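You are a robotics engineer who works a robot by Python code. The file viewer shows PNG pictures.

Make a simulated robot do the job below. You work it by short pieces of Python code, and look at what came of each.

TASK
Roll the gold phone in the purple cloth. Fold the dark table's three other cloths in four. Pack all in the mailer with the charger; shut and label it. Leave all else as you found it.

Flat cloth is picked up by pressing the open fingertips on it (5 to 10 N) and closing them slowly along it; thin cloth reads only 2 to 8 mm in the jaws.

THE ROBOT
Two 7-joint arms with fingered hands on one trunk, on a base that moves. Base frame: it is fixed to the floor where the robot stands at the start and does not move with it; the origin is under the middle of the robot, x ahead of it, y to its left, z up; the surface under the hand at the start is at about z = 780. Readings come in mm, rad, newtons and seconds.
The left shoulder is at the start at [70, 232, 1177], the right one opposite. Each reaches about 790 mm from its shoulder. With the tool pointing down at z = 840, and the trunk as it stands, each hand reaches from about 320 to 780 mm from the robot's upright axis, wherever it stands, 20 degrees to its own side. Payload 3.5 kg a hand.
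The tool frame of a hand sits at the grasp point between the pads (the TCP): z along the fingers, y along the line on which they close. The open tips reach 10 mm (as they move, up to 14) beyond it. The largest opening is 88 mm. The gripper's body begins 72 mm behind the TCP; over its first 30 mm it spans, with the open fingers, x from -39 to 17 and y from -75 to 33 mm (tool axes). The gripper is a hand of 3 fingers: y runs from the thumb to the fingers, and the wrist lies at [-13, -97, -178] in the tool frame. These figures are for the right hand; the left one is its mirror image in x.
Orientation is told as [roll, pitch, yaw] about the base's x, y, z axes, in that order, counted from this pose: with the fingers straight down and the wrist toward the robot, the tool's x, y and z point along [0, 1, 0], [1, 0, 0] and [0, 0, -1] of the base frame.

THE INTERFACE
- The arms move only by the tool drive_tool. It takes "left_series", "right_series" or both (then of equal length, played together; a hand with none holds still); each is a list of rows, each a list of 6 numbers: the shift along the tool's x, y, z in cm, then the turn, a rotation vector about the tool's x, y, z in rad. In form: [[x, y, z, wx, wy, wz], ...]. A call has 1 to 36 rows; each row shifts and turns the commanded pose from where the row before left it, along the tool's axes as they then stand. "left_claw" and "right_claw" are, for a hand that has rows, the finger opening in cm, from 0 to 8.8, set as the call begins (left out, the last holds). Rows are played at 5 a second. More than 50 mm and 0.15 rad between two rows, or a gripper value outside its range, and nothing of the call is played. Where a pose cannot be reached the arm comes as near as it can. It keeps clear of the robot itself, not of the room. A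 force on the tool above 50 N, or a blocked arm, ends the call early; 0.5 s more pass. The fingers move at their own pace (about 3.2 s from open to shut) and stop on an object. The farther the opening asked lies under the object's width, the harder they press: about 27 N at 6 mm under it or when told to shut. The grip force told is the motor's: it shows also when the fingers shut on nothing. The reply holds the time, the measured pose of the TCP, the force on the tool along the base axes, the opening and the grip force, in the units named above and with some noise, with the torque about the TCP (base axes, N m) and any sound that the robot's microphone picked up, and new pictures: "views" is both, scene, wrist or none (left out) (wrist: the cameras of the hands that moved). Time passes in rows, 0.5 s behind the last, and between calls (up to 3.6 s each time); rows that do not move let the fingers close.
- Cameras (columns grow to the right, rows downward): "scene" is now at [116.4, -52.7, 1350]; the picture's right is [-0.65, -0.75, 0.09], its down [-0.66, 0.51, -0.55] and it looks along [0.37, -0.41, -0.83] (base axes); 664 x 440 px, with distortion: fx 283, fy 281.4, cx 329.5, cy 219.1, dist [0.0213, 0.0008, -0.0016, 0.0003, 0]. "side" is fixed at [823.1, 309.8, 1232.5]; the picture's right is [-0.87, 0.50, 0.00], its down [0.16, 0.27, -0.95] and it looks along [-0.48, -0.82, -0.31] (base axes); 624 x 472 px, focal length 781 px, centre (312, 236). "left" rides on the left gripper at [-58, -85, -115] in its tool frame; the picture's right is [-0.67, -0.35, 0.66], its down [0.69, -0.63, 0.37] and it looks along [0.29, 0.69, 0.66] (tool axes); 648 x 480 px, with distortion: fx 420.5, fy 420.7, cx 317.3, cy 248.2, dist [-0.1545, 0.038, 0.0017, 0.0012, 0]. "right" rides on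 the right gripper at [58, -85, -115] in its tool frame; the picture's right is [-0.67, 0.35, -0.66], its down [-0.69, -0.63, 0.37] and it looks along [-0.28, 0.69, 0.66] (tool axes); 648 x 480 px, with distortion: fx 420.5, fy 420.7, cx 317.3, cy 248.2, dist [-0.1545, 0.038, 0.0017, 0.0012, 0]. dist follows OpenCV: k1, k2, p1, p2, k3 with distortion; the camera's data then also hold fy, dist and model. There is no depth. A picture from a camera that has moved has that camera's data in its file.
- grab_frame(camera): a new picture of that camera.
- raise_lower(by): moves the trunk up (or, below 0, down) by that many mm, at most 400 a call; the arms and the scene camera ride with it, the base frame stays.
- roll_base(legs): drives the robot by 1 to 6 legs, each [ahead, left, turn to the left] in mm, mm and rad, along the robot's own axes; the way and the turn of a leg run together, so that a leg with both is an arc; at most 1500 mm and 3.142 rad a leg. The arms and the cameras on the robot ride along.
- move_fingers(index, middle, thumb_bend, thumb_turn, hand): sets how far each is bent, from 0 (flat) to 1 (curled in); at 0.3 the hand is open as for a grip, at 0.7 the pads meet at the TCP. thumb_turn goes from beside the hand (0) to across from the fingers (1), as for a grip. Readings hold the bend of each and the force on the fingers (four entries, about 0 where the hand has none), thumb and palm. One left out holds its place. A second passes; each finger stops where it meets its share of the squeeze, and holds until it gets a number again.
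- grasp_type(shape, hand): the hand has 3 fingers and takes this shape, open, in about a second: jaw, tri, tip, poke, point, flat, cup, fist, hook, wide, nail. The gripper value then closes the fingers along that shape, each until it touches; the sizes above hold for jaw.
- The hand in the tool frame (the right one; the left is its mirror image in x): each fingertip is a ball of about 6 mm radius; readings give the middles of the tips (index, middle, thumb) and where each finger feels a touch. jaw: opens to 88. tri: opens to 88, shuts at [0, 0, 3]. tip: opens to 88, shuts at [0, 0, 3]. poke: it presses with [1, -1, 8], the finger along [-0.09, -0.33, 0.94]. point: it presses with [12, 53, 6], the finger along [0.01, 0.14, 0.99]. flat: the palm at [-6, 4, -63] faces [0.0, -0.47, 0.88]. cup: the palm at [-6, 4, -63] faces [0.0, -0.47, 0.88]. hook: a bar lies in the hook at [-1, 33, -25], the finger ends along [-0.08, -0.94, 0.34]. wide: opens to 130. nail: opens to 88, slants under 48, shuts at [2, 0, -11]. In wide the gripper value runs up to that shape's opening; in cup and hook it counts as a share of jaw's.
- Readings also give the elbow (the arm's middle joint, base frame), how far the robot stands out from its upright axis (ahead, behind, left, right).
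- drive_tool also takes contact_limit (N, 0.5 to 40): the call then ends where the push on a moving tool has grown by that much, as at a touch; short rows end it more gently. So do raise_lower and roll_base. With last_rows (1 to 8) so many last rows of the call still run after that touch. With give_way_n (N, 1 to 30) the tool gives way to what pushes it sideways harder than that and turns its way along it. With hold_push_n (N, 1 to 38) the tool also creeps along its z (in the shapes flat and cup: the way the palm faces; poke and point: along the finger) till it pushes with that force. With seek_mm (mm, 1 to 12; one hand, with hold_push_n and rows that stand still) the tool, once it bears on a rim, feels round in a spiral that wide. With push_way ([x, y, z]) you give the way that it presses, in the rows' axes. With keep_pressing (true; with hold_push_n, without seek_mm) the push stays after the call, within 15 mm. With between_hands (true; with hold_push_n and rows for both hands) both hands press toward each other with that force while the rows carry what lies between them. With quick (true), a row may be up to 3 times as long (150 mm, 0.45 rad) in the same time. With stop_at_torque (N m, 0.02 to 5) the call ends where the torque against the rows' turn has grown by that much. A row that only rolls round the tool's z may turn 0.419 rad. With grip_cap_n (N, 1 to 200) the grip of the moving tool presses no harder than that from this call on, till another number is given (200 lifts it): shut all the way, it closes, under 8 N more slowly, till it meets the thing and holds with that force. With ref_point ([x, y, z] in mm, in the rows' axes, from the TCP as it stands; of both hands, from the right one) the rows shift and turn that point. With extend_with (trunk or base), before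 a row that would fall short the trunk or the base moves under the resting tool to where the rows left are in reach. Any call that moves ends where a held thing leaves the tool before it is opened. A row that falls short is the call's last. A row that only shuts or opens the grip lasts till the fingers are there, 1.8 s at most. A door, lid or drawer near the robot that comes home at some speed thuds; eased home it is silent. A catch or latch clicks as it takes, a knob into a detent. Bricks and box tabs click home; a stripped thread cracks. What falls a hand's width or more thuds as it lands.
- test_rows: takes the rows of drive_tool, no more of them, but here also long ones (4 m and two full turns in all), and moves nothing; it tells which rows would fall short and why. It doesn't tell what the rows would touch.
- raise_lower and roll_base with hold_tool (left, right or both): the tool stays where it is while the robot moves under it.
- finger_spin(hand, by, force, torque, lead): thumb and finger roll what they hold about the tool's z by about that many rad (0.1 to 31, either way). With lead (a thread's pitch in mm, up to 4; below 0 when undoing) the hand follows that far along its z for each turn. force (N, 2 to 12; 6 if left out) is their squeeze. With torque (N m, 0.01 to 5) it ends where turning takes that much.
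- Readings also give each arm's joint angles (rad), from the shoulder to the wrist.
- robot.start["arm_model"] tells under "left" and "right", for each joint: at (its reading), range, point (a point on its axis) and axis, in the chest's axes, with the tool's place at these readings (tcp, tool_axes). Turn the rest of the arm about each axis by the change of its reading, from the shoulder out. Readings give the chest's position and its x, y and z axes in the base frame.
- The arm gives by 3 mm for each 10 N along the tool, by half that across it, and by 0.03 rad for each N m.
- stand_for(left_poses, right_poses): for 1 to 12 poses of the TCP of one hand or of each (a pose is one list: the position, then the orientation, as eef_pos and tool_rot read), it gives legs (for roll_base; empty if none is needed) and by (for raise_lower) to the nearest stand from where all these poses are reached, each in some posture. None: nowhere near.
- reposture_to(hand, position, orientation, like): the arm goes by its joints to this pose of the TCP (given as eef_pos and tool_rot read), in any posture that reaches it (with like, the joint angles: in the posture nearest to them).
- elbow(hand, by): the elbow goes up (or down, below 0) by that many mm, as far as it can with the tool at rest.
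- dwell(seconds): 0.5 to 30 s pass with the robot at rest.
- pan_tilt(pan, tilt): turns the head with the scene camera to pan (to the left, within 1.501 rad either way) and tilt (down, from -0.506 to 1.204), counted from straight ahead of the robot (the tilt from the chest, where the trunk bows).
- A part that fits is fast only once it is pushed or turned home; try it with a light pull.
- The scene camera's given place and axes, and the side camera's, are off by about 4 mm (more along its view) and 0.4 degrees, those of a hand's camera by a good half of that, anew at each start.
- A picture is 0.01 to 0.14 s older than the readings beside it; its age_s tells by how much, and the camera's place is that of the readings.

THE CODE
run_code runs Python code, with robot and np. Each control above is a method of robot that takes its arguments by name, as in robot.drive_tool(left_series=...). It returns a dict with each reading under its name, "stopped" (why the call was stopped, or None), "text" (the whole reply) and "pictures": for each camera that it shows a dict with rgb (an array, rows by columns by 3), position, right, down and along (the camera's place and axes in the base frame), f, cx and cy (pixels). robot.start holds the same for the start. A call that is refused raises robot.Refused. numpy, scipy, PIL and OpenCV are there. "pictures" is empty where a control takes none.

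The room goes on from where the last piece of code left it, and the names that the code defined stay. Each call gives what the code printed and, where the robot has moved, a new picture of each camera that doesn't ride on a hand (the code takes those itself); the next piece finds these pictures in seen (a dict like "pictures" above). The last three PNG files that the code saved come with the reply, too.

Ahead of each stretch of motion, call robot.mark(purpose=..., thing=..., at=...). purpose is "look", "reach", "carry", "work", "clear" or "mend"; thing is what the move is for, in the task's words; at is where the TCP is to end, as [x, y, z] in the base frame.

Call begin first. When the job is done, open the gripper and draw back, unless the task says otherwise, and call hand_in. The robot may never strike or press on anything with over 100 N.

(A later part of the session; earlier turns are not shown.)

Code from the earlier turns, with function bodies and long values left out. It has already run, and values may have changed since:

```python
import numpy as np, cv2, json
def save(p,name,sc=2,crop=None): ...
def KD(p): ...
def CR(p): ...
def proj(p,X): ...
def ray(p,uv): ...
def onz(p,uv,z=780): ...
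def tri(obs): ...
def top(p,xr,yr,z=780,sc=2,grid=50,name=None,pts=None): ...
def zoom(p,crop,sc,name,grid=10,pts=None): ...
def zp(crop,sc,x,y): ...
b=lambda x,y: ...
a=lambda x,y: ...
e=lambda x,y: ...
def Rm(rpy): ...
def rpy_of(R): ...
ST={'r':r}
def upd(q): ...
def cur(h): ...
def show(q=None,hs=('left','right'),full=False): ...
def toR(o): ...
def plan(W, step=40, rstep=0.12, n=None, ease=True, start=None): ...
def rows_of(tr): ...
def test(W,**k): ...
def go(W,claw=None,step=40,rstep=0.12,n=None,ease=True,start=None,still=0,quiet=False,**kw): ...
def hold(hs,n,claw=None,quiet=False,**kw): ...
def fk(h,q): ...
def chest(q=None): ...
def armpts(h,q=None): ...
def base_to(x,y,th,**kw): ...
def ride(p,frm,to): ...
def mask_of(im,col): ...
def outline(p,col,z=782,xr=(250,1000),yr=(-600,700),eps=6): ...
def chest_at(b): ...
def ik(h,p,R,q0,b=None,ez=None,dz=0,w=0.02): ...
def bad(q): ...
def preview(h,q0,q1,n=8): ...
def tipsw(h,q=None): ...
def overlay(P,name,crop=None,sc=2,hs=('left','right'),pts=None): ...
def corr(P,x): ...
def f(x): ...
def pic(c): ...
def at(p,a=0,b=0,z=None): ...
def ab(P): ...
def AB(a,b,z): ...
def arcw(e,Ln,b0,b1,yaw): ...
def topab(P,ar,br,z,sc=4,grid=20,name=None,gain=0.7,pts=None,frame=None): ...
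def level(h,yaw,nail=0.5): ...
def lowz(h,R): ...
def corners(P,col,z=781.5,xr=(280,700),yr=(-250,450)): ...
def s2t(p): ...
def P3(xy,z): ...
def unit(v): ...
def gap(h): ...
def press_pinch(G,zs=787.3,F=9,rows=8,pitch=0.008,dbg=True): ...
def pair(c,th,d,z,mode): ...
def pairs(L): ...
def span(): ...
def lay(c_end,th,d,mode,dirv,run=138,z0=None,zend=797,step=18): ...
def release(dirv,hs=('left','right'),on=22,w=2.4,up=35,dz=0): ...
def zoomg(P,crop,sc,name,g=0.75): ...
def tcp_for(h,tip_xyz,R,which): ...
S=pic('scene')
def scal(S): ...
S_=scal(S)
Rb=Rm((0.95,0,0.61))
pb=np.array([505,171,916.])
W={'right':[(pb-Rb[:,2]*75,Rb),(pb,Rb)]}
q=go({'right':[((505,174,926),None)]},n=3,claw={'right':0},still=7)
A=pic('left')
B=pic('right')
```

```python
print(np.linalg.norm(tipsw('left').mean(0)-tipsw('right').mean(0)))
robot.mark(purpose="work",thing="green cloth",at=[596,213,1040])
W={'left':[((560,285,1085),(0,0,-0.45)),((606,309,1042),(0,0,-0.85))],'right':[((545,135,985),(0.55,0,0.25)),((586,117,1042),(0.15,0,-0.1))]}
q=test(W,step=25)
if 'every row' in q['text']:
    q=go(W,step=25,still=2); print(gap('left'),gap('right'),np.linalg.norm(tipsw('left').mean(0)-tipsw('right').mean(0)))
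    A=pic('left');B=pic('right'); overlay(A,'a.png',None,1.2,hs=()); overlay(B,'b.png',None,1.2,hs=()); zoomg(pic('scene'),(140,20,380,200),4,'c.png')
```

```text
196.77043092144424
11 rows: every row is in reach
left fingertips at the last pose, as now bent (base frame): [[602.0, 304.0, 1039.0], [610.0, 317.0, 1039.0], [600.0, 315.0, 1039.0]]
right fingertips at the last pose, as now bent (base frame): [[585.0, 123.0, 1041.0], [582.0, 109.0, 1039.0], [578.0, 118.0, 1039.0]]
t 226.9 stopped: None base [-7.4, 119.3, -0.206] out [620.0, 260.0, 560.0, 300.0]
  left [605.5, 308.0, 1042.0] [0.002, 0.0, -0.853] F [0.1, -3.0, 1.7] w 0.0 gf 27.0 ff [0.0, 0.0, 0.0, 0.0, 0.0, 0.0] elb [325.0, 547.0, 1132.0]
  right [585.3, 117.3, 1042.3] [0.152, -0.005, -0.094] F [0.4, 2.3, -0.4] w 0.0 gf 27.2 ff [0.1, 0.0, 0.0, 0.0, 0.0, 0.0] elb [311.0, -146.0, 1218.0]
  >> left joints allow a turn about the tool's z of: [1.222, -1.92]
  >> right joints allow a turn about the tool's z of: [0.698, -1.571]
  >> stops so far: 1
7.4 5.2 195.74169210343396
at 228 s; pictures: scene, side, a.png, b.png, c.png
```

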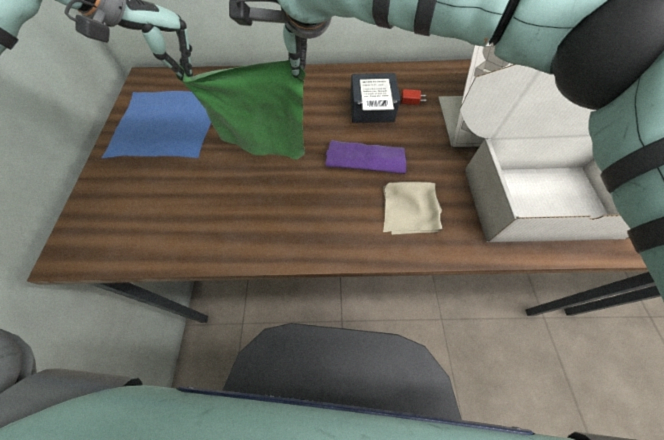

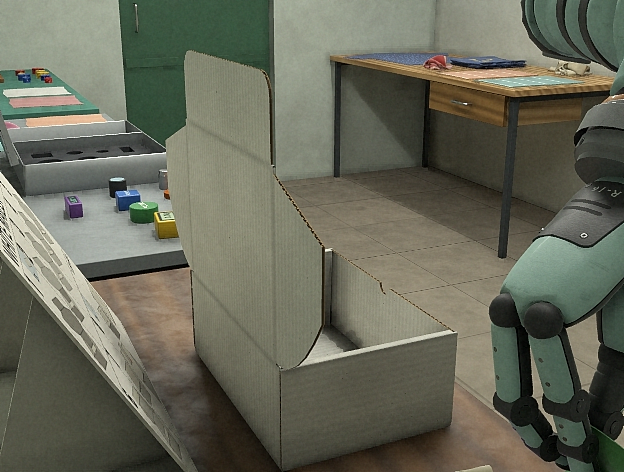

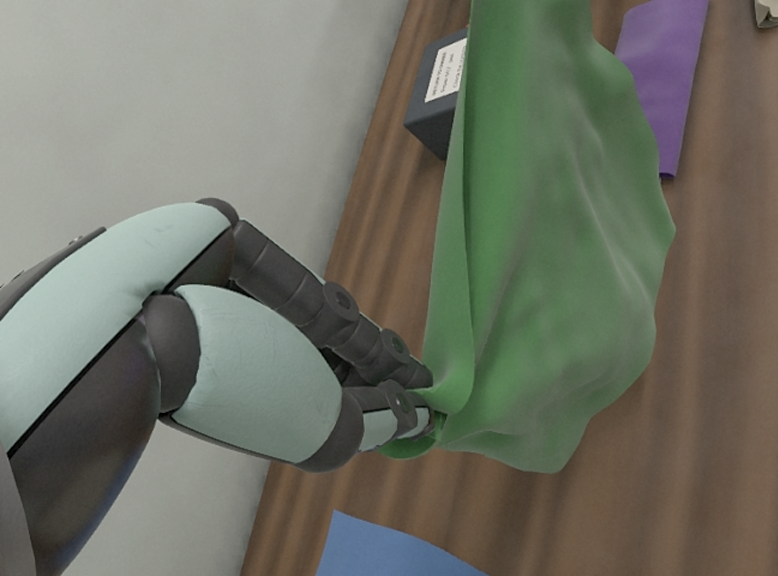

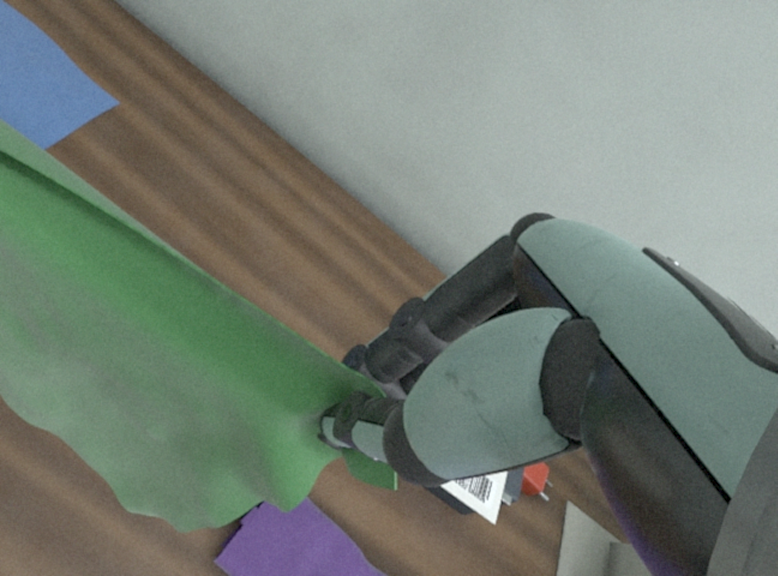

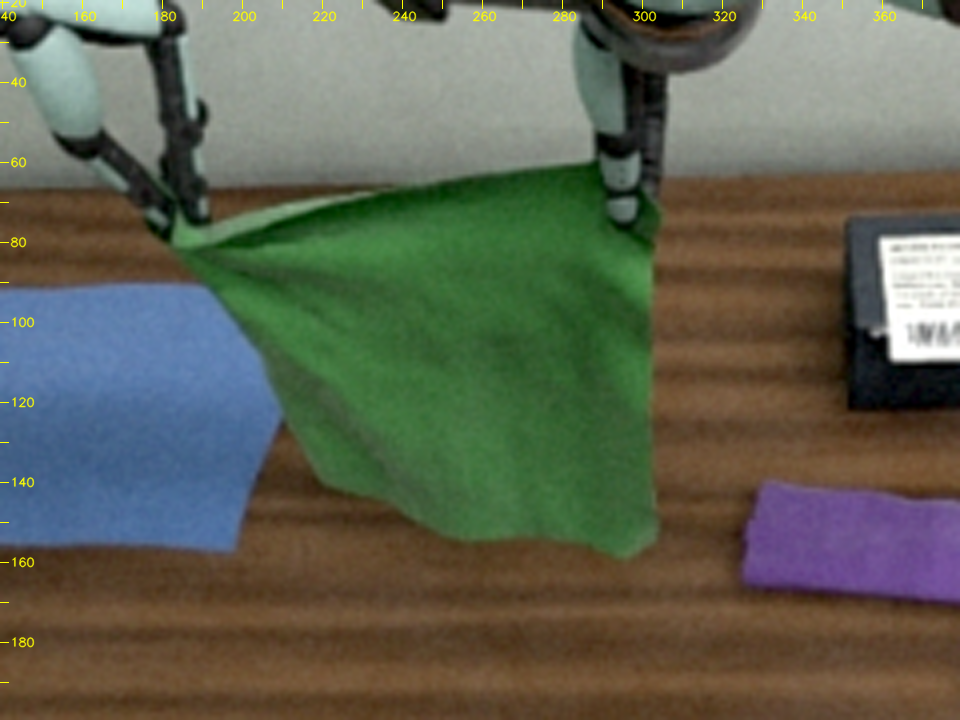

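```python
robot.mark(purpose="work",thing="green cloth",at=[364,226,797])
def LR(xl,z,dy): return ((xl,308+dy,z),(0,0,-0.85)),((xl-20,121+dy,z),(0.1,0,-0.1))
pts=[LR(596,1005,2),LR(555,965,4),LR(470,885,9),LR(390,810,14),LR(374,797,15)]
W={'left':[p[0] for p in pts],'right':[p[1] for p in pts]}
q=test(W,step=22)
if 'every row' in q['text']:
    q=go(W,step=22)
    A=pic('left');B=pic('right'); overlay(A,'a.png',None,1.2,hs=()); overlay(B,'b.png',None,1.2,hs=()); top(pic('scene'),(280,700),(20,450),sc=2,name='c.png')
```

```text
19 rows: every row is in reach
left fingertips at the last pose, as now bent (base frame): [[371.0, 320.0, 795.0], [379.0, 331.0, 795.0], [369.0, 330.0, 796.0]]
right fingertips at the last pose, as now bent (base frame): [[354.0, 143.0, 796.0], [348.0, 129.0, 795.0], [347.0, 138.0, 796.0]]
t 232.5 stopped: None base [-7.4, 119.3, -0.206] out [430.0, 260.0, 600.0, 300.0]
  left [373.8, 323.5, 797.7] [-0.003, 0.003, -0.852] F [0.5, -0.1, 1.0] w 0.0 gf 27.0 ff [0.0, 0.1, 0.1, 0.0, 0.0, 0.0] elb [148.0, 624.0, 1049.0]
  right [353.3, 136.2, 797.7] [0.098, 0.005, -0.108] F [1.0, -0.1, 0.8] w 0.0 gf 27.4 ff [0.0, 0.1, 0.0, 0.0, 0.0, 0.0] elb [304.0, -142.0, 1093.0]
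  >> left joints allow a turn about the tool's z of: [4.538, -2.094]
  >> right joints allow a turn about the tool's z of: [0.349, -3.316]
  >> stops so far: 1
at 233 s; pictures: scene, side, a.png, b.png, c.png
```

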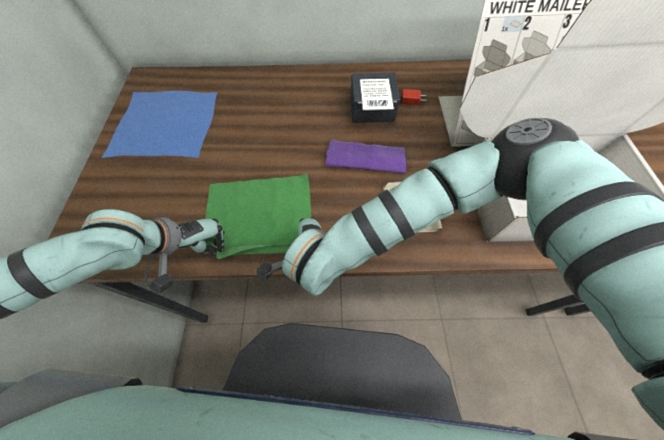

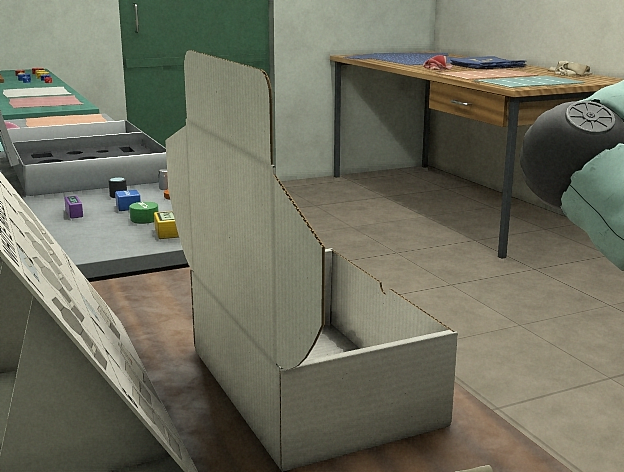

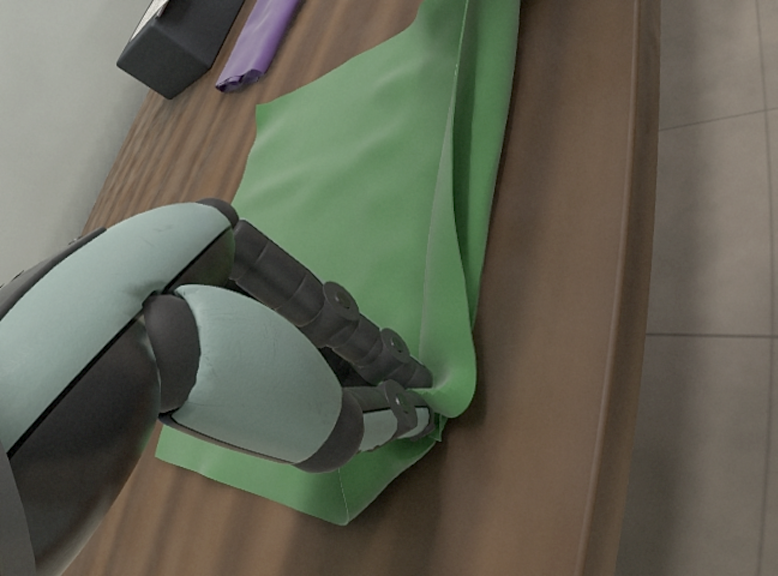

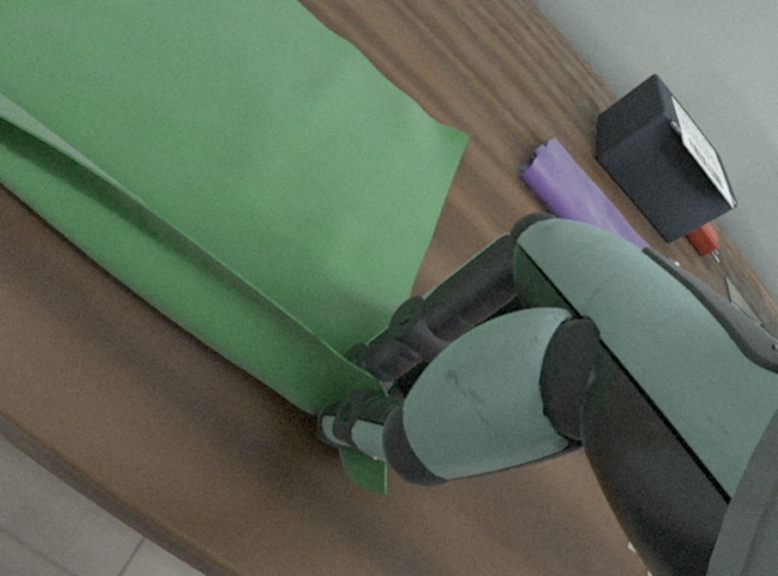

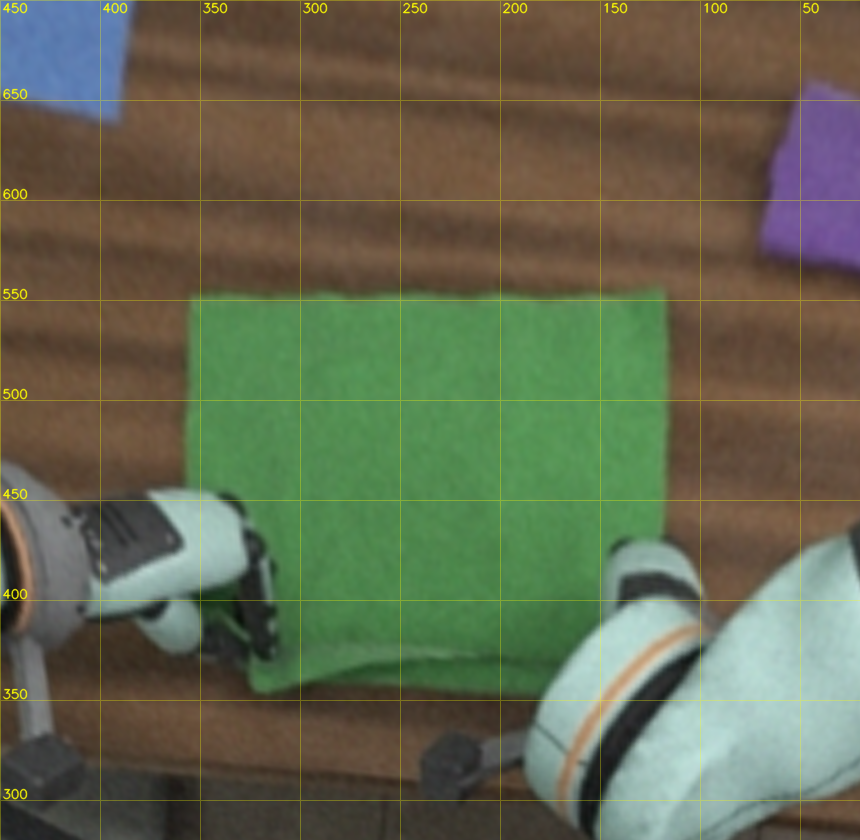

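```python
robot.mark(purpose="clear",thing="green cloth",at=[335,235,835])
pl,_=cur('left'); pr,_=cur('right')
q=go({'left':[(pl+[-26,20,-3],None)],'right':[(pr+[-38,0,-2],None)]},n=7,ease=False,claw={'left':3.0,'right':2.6},quiet=True)
pl,_=cur('left'); pr,_=cur('right')
q=go({'left':[(pl+[-4,4,35],None),((400,370,880),(0,0,-1.1))],'right':[(pr+[-4,0,35],None),((345,110,880),(0,0,0.7))]},claw={'left':4.0,'right':4.0})
A=pic('left');B=pic('right'); overlay(A,'a.png',None,1.2,hs=()); overlay(B,'b.png',None,1.2,hs=()); S=pic('scene'); top(S,(260,680),(20,450),sc=2,name='c.png')
```

```text
t 238.2 stopped: None base [-7.4, 119.3, -0.206] out [440.0, 260.0, 610.0, 360.0]
  left [399.9, 370.6, 880.0] [0.002, 0.0, -1.091] F [0.4, 0.4, 0.2] w 38.0 gf 0.1 ff [0.1, 0.0, 0.0, 0.0, 0.2, 0.0] elb [170.0, 636.0, 1181.0]
  right [345.3, 110.1, 880.0] [-0.002, -0.005, 0.702] F [-0.1, 0.4, 0.1] w 40.2 gf 0.0 ff [0.0, 0.1, 0.1, 0.1, 0.0, 0.0] elb [289.0, -240.0, 1136.0]
  >> left joints allow a turn about the tool's z of: [4.363, -0.175]
  >> right joints allow a turn about the tool's z of: [0.873, -0.524]
  >> stops so far: 1
at 238 s; pictures: scene, side, a.png, b.png, c.png
```

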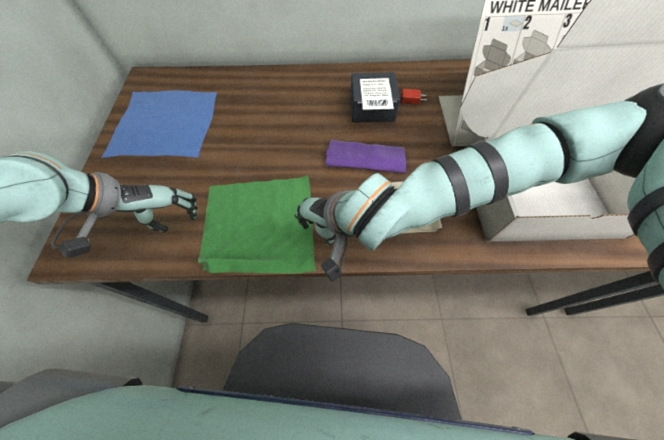

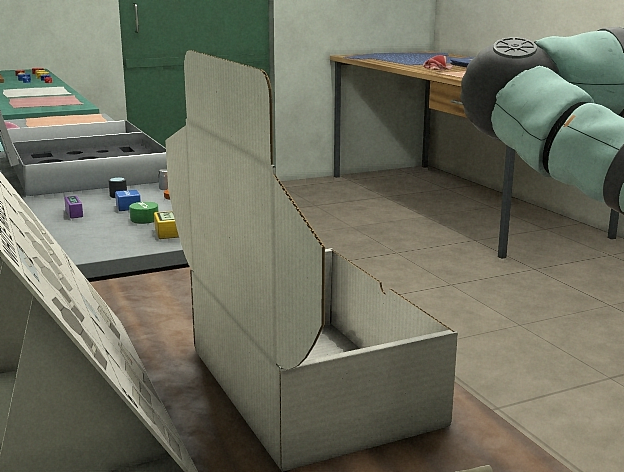

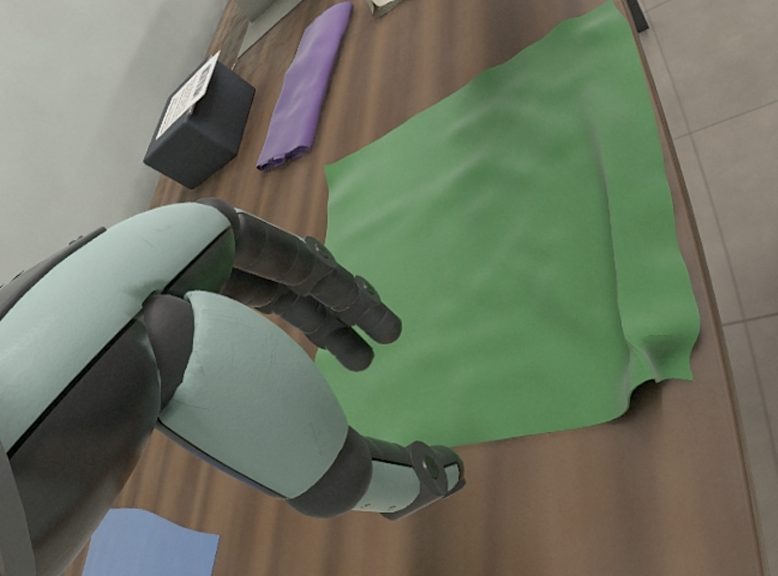

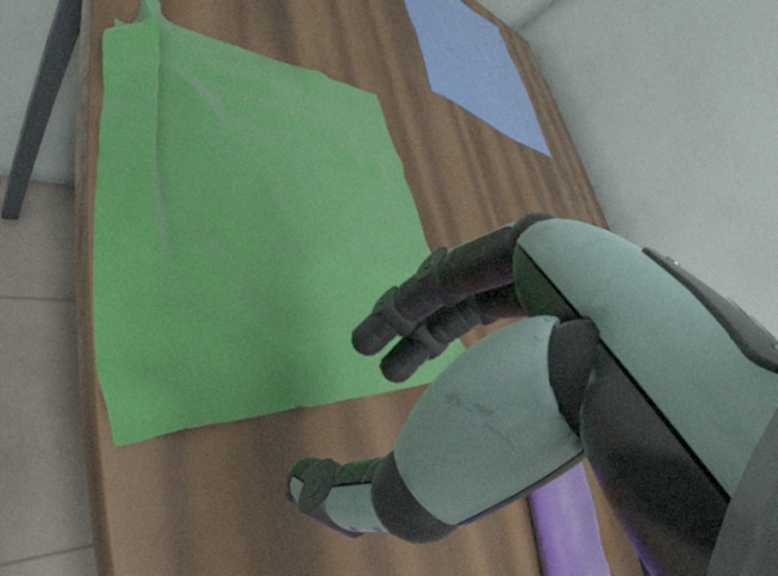

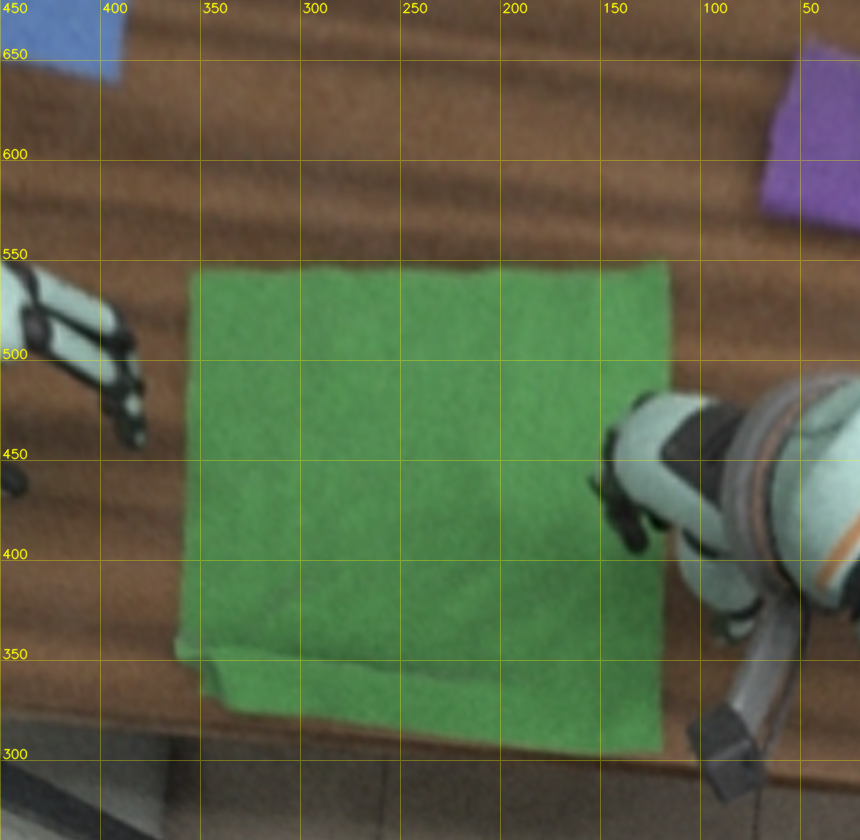

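```python
print(onz(A,np.array([(612,1),(326,165),(693,380)])/1.2,781.5).round(1),onz(B,np.array([(114,446),(376,95)])/1.2,781.5).round(1))
pn_=np.array([331,243.]); pf_=np.array([528,239.5]); th=-0.02
robot.mark(purpose="reach",thing="green cloth",at=list(P3((pn_+pf_)/2,790)))
W={'left':[(P3(pf_+[-15,15],850),(0,0,th-1.5)),(P3(pf_,803),(0,0,th-np.pi/2))],
   'right':[(P3(pn_-[0,20],845),(0,0,th+1.45)),(P3(pn_,803),(0,0,th+np.pi/2))]}
q=test(W,step=30)
if 'every row' in q['text']:
    q=go(W,step=30)
    if not bad(q):
        robot.mark(purpose="work",thing="green cloth",at=list(P3((pn_+pf_)/2,790)))
        ok=press_pinch({'left':(pf_,th-np.pi/2),'right':(pn_,th+np.pi/2)})
        A=pic('left');B=pic('right'); overlay(A,'a.png',None,1.2,hs=()); overlay(B,'b.png',None,1.2,hs=()); S=pic('scene'); top(S,(260,680),(20,450),sc=2,name='c.png')
```

```text
[[305.2 121.6 781.5]
 [557.  105.6 781.5]
 [332.3 356.9 781.5]] [[303.1 121.9 781.5]
 [551.1 363.6 781.5]]
10 rows: every row is in reach
left fingertips at the last pose, as now bent (base frame): [[522.0, 213.0, 800.0], [536.0, 213.0, 800.0], [528.0, 266.0, 801.0]]
right fingertips at the last pose, as now bent (base frame): [[326.0, 269.0, 800.0], [341.0, 269.0, 800.0], [330.0, 217.0, 801.0]]
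t 240.7 stopped: None base [-7.4, 119.3, -0.206] out [550.0, 260.0, 520.0, 310.0]
  left [527.2, 239.3, 803.2] [-0.002, -0.002, -1.597] F [-0.3, 1.0, 1.6] w 38.0 gf 0.1 ff [0.0, 0.0, 0.1, 0.0, 0.0, 0.0] elb [311.0, 507.0, 1013.0]
  right [330.5, 242.9, 802.8] [0.0, 0.0, 1.552] F [-0.7, 0.5, 1.8] w 40.2 gf 0.2 ff [0.1, 0.0, 0.1, 0.1, 0.0, 0.0] elb [310.0, -107.0, 1118.0]
  >> left joints allow a turn about the tool's z of: [3.491, -2.443]
  >> right joints allow a turn about the tool's z of: [0.0, 0.0]
  >> stops so far: 1
t 242.6 stopped: None base [-7.4, 119.3, -0.206] out [550.0, 260.0, 520.0, 310.0]
  left [527.9, 239.2, 790.4] [0.009, 0.004, -1.588] F [-2.4, -1.4, 9.7] w 40.8 gf 0.1 ff [0.0, 0.1, 0.1, 0.0, 0.0, 0.0] elb [309.0, 504.0, 1007.0]
     tips [[-4.9, 26.5, 3.2], [8.9, 26.6, 2.6], [-0.3, -27.4, 3.1]] q [0.719, 0.895, -0.679, 1.464, 1.95, -1.297, -0.658]
  right [330.8, 243.8, 790.1] [0.002, 0.0, 1.548] F [1.4, 0.1, 10.8] w 39.0 gf 0.0 ff [0.1, 0.0, 0.1, 0.0, 0.1, 0.1] elb [307.0, -104.0, 1107.0]
     tips [[5.1, 24.5, 3.8], [-8.8, 26.2, 3.7], [0.7, -26.0, 2.1]] q [1.585, 0.115, -1.777, 1.501, 1.538, -0.51, 0.143]
  >> left joints allow a turn about the tool's z of: [3.491, -2.269]
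  >> right joints allow a turn about the tool's z of: [0.0, 0.0]
  >> stops so far: 1
t 246.5 stopped: None base [-7.4, 119.3, -0.206] out [550.0, 260.0, 520.0, 310.0]
  left [528.0, 239.3, 791.0] [0.009, 0.005, -1.588] F [-0.9, 0.0, 7.6] w 0.0 gf 27.4 ff [0.0, 0.1, 0.1, 0.0, 0.3, 0.1] elb [309.0, 504.0, 1007.0]
     tips [[-6.2, 2.1, 2.8], [8.8, 1.2, 2.8], [1.6, -6.0, 3.0]] q [0.719, 0.899, -0.679, 1.47, 1.948, -1.297, -0.651]
  right [330.3, 243.5, 789.5] [0.002, 0.011, 1.552] F [0.6, -0.2, 10.9] w 0.0 gf 27.0 ff [0.0, 0.0, 0.0, 0.0, 0.6, 0.1] elb [307.0, -103.0, 1107.0]
     tips [[4.9, -0.1, 3.2], [-8.9, -2.7, 1.9], [0.1, -7.7, 1.7]] q [1.59, 0.112, -1.778, 1.501, 1.543, -0.518, 0.147]
  >> left joints allow a turn about the tool's z of: [3.491, -2.269]
  >> right joints allow a turn about the tool's z of: [0.0, 0.0]
  >> stops so far: 1
gaps {'left': 7.7, 'right': 6.3}
at 247 s; pictures: scene, side, a.png, b.png, c.png
```

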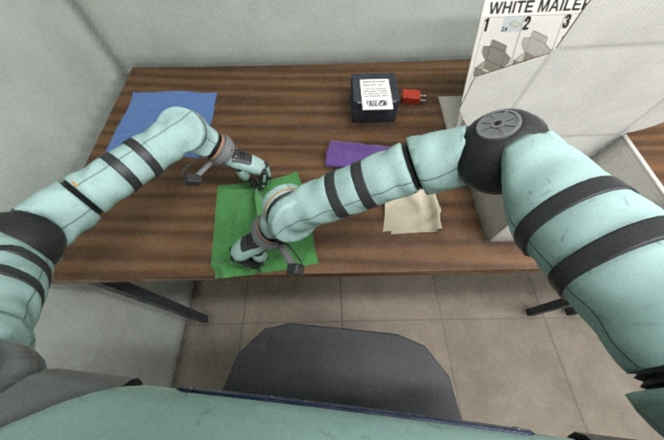

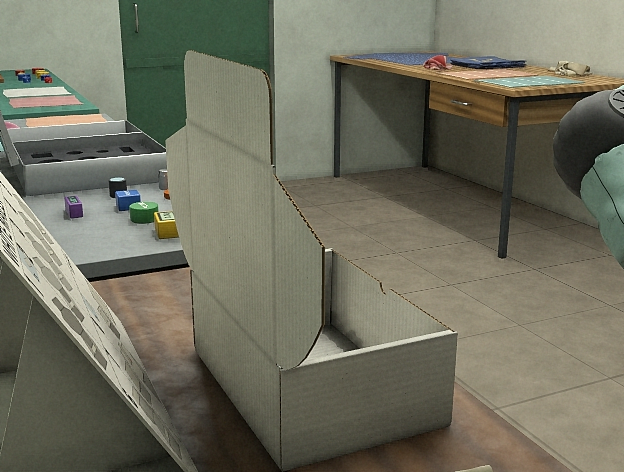

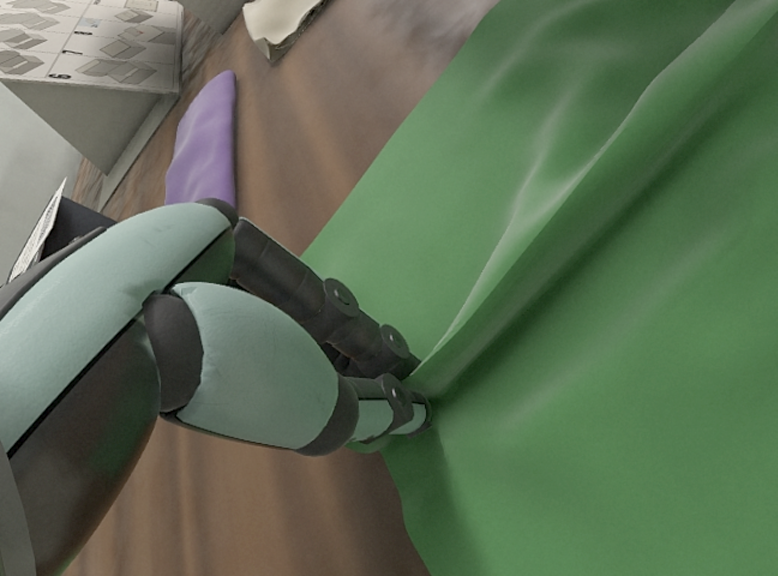

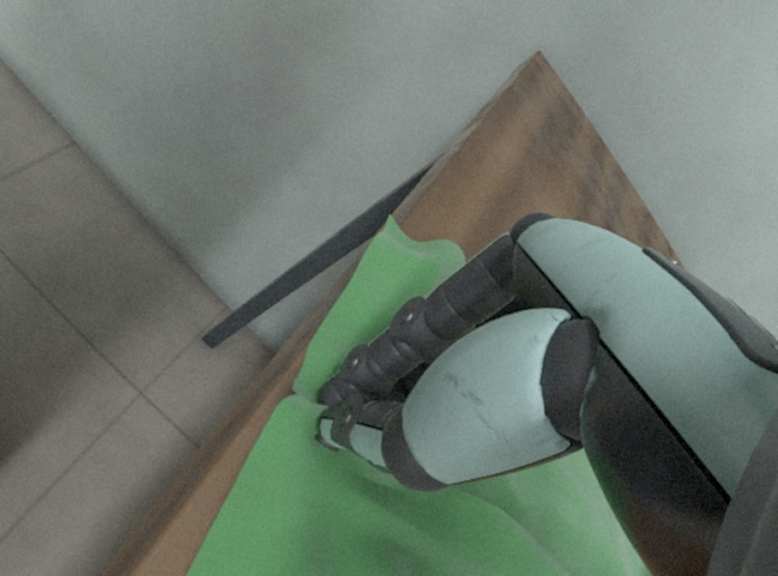

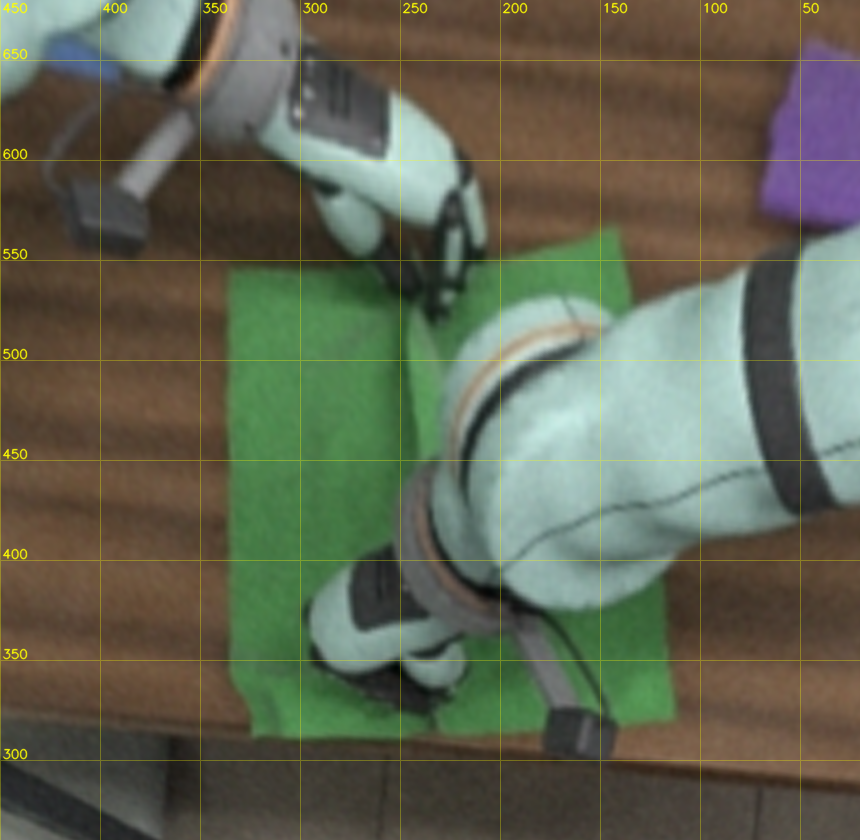

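```python
print(onz(B,np.array([(389,214),(463,255),(190,572),(280,400)])/1.2,782).round(1))
robot.mark(purpose="mend",thing="green cloth",at=[340,227,790])
pr,_=cur('right')
q=go({'right':[(pr+[0,0,5],None),((340,228,803),(0,0,1.55))]},n=7,claw={'right':4.2},still=1); show(q,('right',),True)
B=pic('right'); overlay(B,'b.png',None,1.2); S=pic('scene'); top(S,(260,680),(20,450),sc=2,name='c.png')
```

```text
[[311.3 331.7 782. ]
 [353.4 352.  782. ]
 [315.2 181.6 782. ]
 [312.7 232.6 782. ]]
t 248.3 stopped: None base [-7.4, 119.3, -0.206] out [550.0, 260.0, 520.0, 310.0]
  right [340.0, 227.8, 799.6] [0.002, 0.002, 1.55] F [-0.1, -0.3, 0.6] w 41.8 gf 0.0 ff [0.1, 0.0, 0.1, 0.0, 0.0, 0.0] elb [309.0, -120.0, 1114.0]
  >> right joints allow a turn about the tool's z of: [0.0, 0.0]
  >> stops so far: 1
t 248.3 stopped: None base [-7.4, 119.3, -0.206] out [550.0, 260.0, 520.0, 310.0]
  right [340.0, 227.8, 799.6] [0.002, 0.002, 1.55] F [-0.1, -0.3, 0.6] w 41.8 gf 0.0 ff [0.1, 0.0, 0.1, 0.0, 0.0, 0.0] elb [309.0, -120.0, 1114.0]
     tips [[5.2, 27.0, 3.0], [-8.7, 27.3, 3.6], [0.5, -27.7, 2.4]] q [1.595, 0.175, -1.763, 1.539, 1.587, -0.522, 0.091]
  >> right joints allow a turn about the tool's z of: [0.0, 0.0]
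  >> stops so far: 1
at 248 s; pictures: scene, side, b.png, c.png
```

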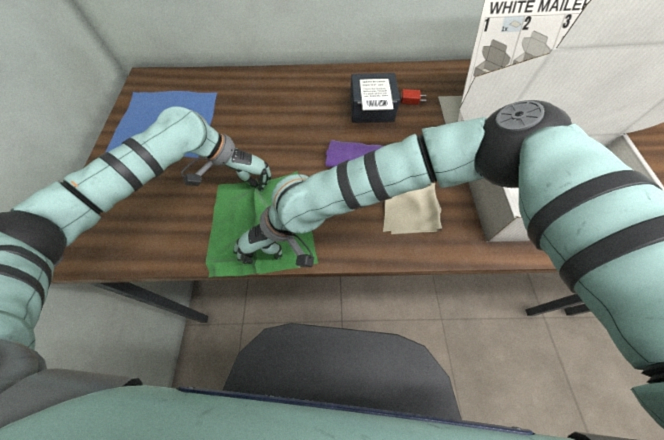

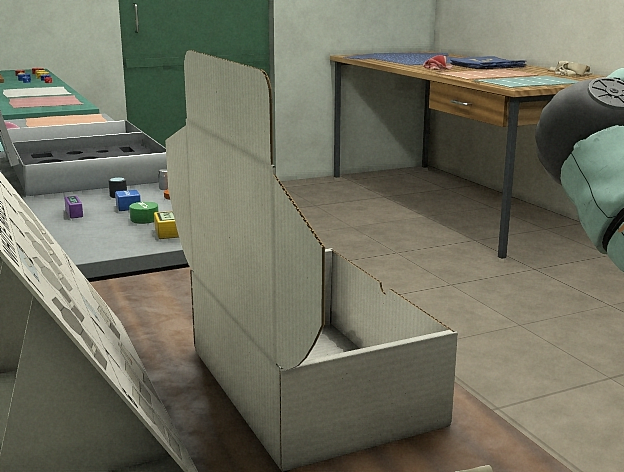

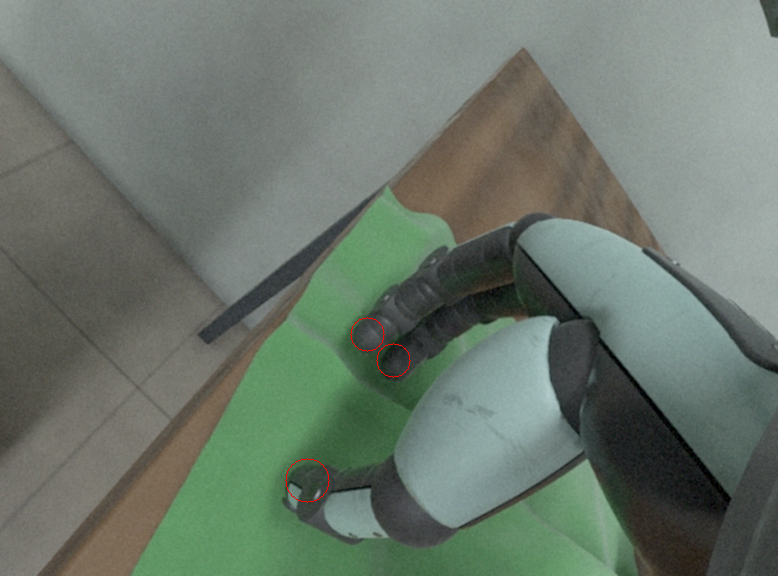

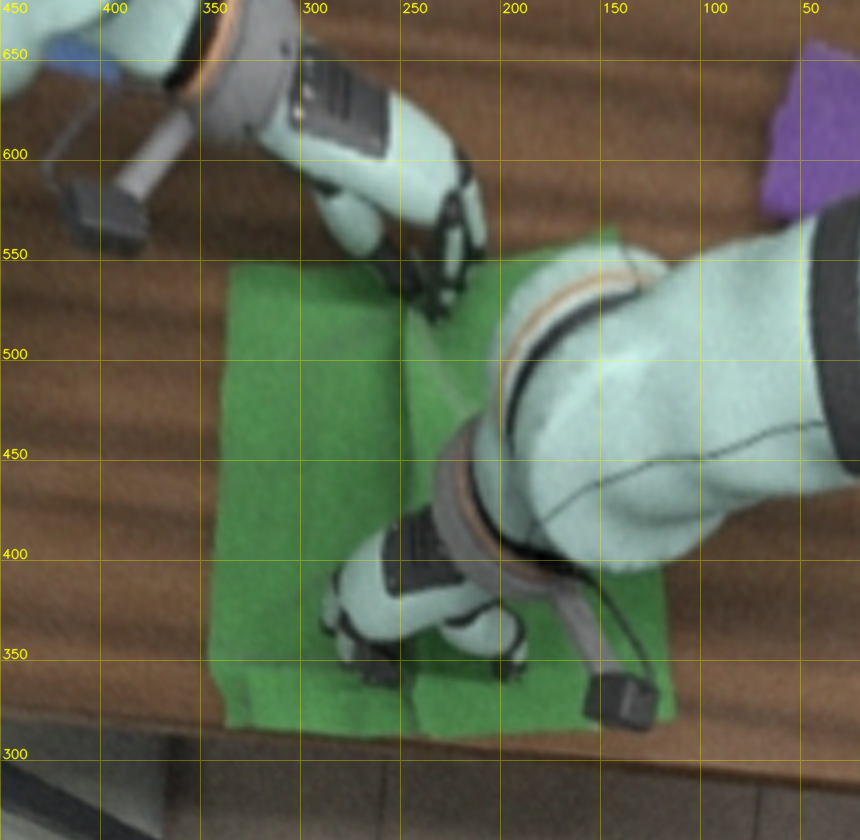

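```python
def autopitch(h,target=0.6):
    t=np.array(ST['r'][h+'_fingertips']); f=max(t[:2],key=lambda v:v[2]); return float(np.clip(-((f[2]-t[2,2])-target)/(f[1]-t[2,1]),-0.018,0.012))
print(autopitch('right'))
ok=press_pinch({'right':((339,233),1.55)},pitch=autopitch('right'),F=10)
B=pic('right'); overlay(B,'b.png',None,1.2,hs=()); S=pic('scene'); top(S,(260,680),(20,450),sc=2,name='c.png')
```

```text
-0.010909090909090913
t 249.8 stopped: None base [-7.4, 119.3, -0.206] out [550.0, 260.0, 520.0, 310.0]
  right [339.6, 232.5, 789.7] [-0.005, -0.005, 1.55] F [-0.5, -1.9, 10.8] w 43.6 gf 0.1 ff [0.0, 0.0, 0.1, 0.0, 0.0, 0.1] elb [308.0, -116.0, 1105.0]
     tips [[5.2, 27.0, 3.0], [-9.3, 27.1, 3.4], [0.5, -28.8, 2.3]] q [1.571, 0.15, -1.768, 1.508, 1.562, -0.51, 0.086]
  >> right joints allow a turn about the tool's z of: [0.0, 0.0]
  >> stops so far: 1
t 253.6 stopped: None base [-7.4, 119.3, -0.206] out [550.0, 260.0, 520.0, 310.0]
  right [339.3, 232.8, 789.3] [-0.005, -0.012, 1.55] F [-1.9, -3.2, 10.7] w 0.0 gf 27.2 ff [0.0, 0.1, 0.0, 0.0, 0.0, 0.0] elb [307.0, -117.0, 1104.0]
     tips [[4.9, -5.2, 1.3], [-10.7, -1.8, 3.3], [-2.2, -10.3, 0.9]] q [1.564, 0.154, -1.768, 1.508, 1.555, -0.503, 0.084]
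  >> right joints allow a turn about the tool's z of: [0.0, 0.0]
  >> stops so far: 1
gaps {'right': 6.8}
at 254 s; pictures: scene, side, b.png, c.png
```

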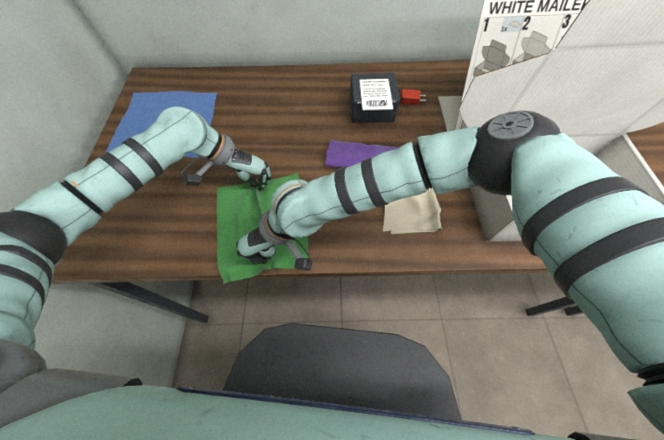

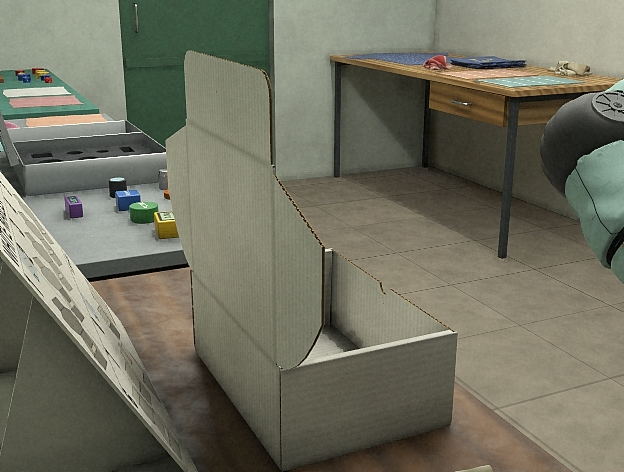

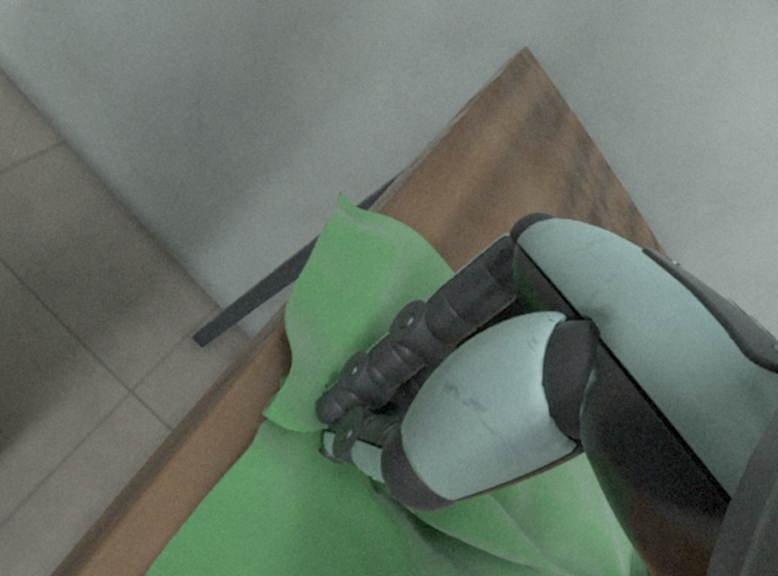

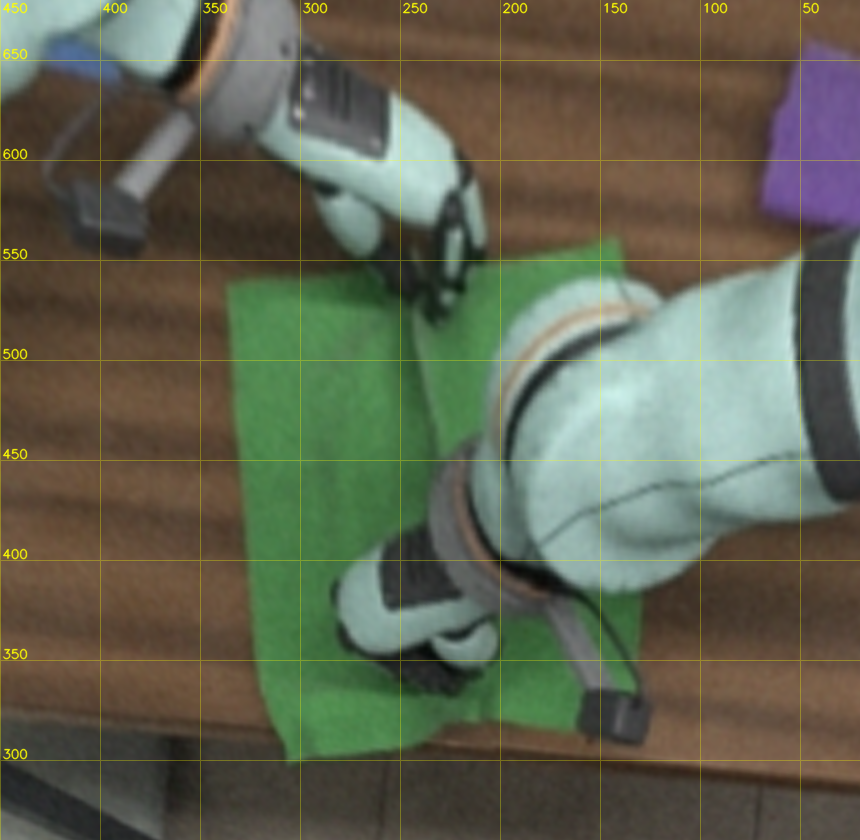

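```python
show(None,full=True)
D=span(); print(D,gap('left'),gap('right'))
save(pic('scene'),'s.png',2); save(pic('side'),'d.png',2)
W=pairs([((445,239),-0.03,D,820,'opp'),((478,250),-0.11,D,910,'opp')]); print(W); test(W)
```

```text
t 253.6 stopped: None base [-7.4, 119.3, -0.206] out [550.0, 260.0, 520.0, 310.0]
  left [527.9, 239.3, 791.0] [0.009, 0.005, -1.588] F [-1.2, 0.2, 8.3] w 0.0 gf 26.6 ff [0.1, 0.0, 0.0, 0.1, 0.5, 0.0] elb [309.0, 504.0, 1007.0]
     tips [[-6.2, 2.1, 2.8], [8.8, 1.2, 2.8], [1.6, -6.0, 3.0]] q [0.719, 0.899, -0.679, 1.468, 1.95, -1.297, -0.653]
  right [339.3, 232.8, 789.3] [-0.005, -0.012, 1.55] F [-1.9, -3.2, 10.7] w 0.0 gf 27.2 ff [0.0, 0.1, 0.0, 0.0, 0.0, 0.0] elb [307.0, -117.0, 1104.0]
     tips [[4.9, -5.2, 1.3], [-10.7, -1.8, 3.3], [-2.2, -10.3, 0.9]] q [1.564, 0.154, -1.768, 1.508, 1.555, -0.503, 0.084]
  >> right joints allow a turn about the tool's z of: [0.0, 0.0]
  >> stops so far: 1
188.71197630251237 7.7 6.8
{'left': [(array([539.31353114, 236.16974494, 820.        ]), (0, 0, -1.6007963267948966)), (array([571.7857098 , 239.64175995, 910.        ]), (0, 0, -1.6807963267948967))], 'right': [(array([350.68646886, 241.83025506, 820.        ]), (0, 0, 1.5407963267948965)), (array([384.2142902 , 260.35824005, 910.        ]), (0, 0, 1.4607963267948965))]}
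4 rows: every row is in reach
left fingertips at the last pose, as now bent (base frame): [[566.0, 238.0, 904.0], [581.0, 237.0, 904.0], [574.0, 245.0, 904.0]]
right fingertips at the last pose, as now bent (base frame): [[379.0, 256.0, 905.0], [394.0, 257.0, 903.0], [385.0, 250.0, 905.0]]
at 254 s; pictures: scene, side, s.png, d.png
```

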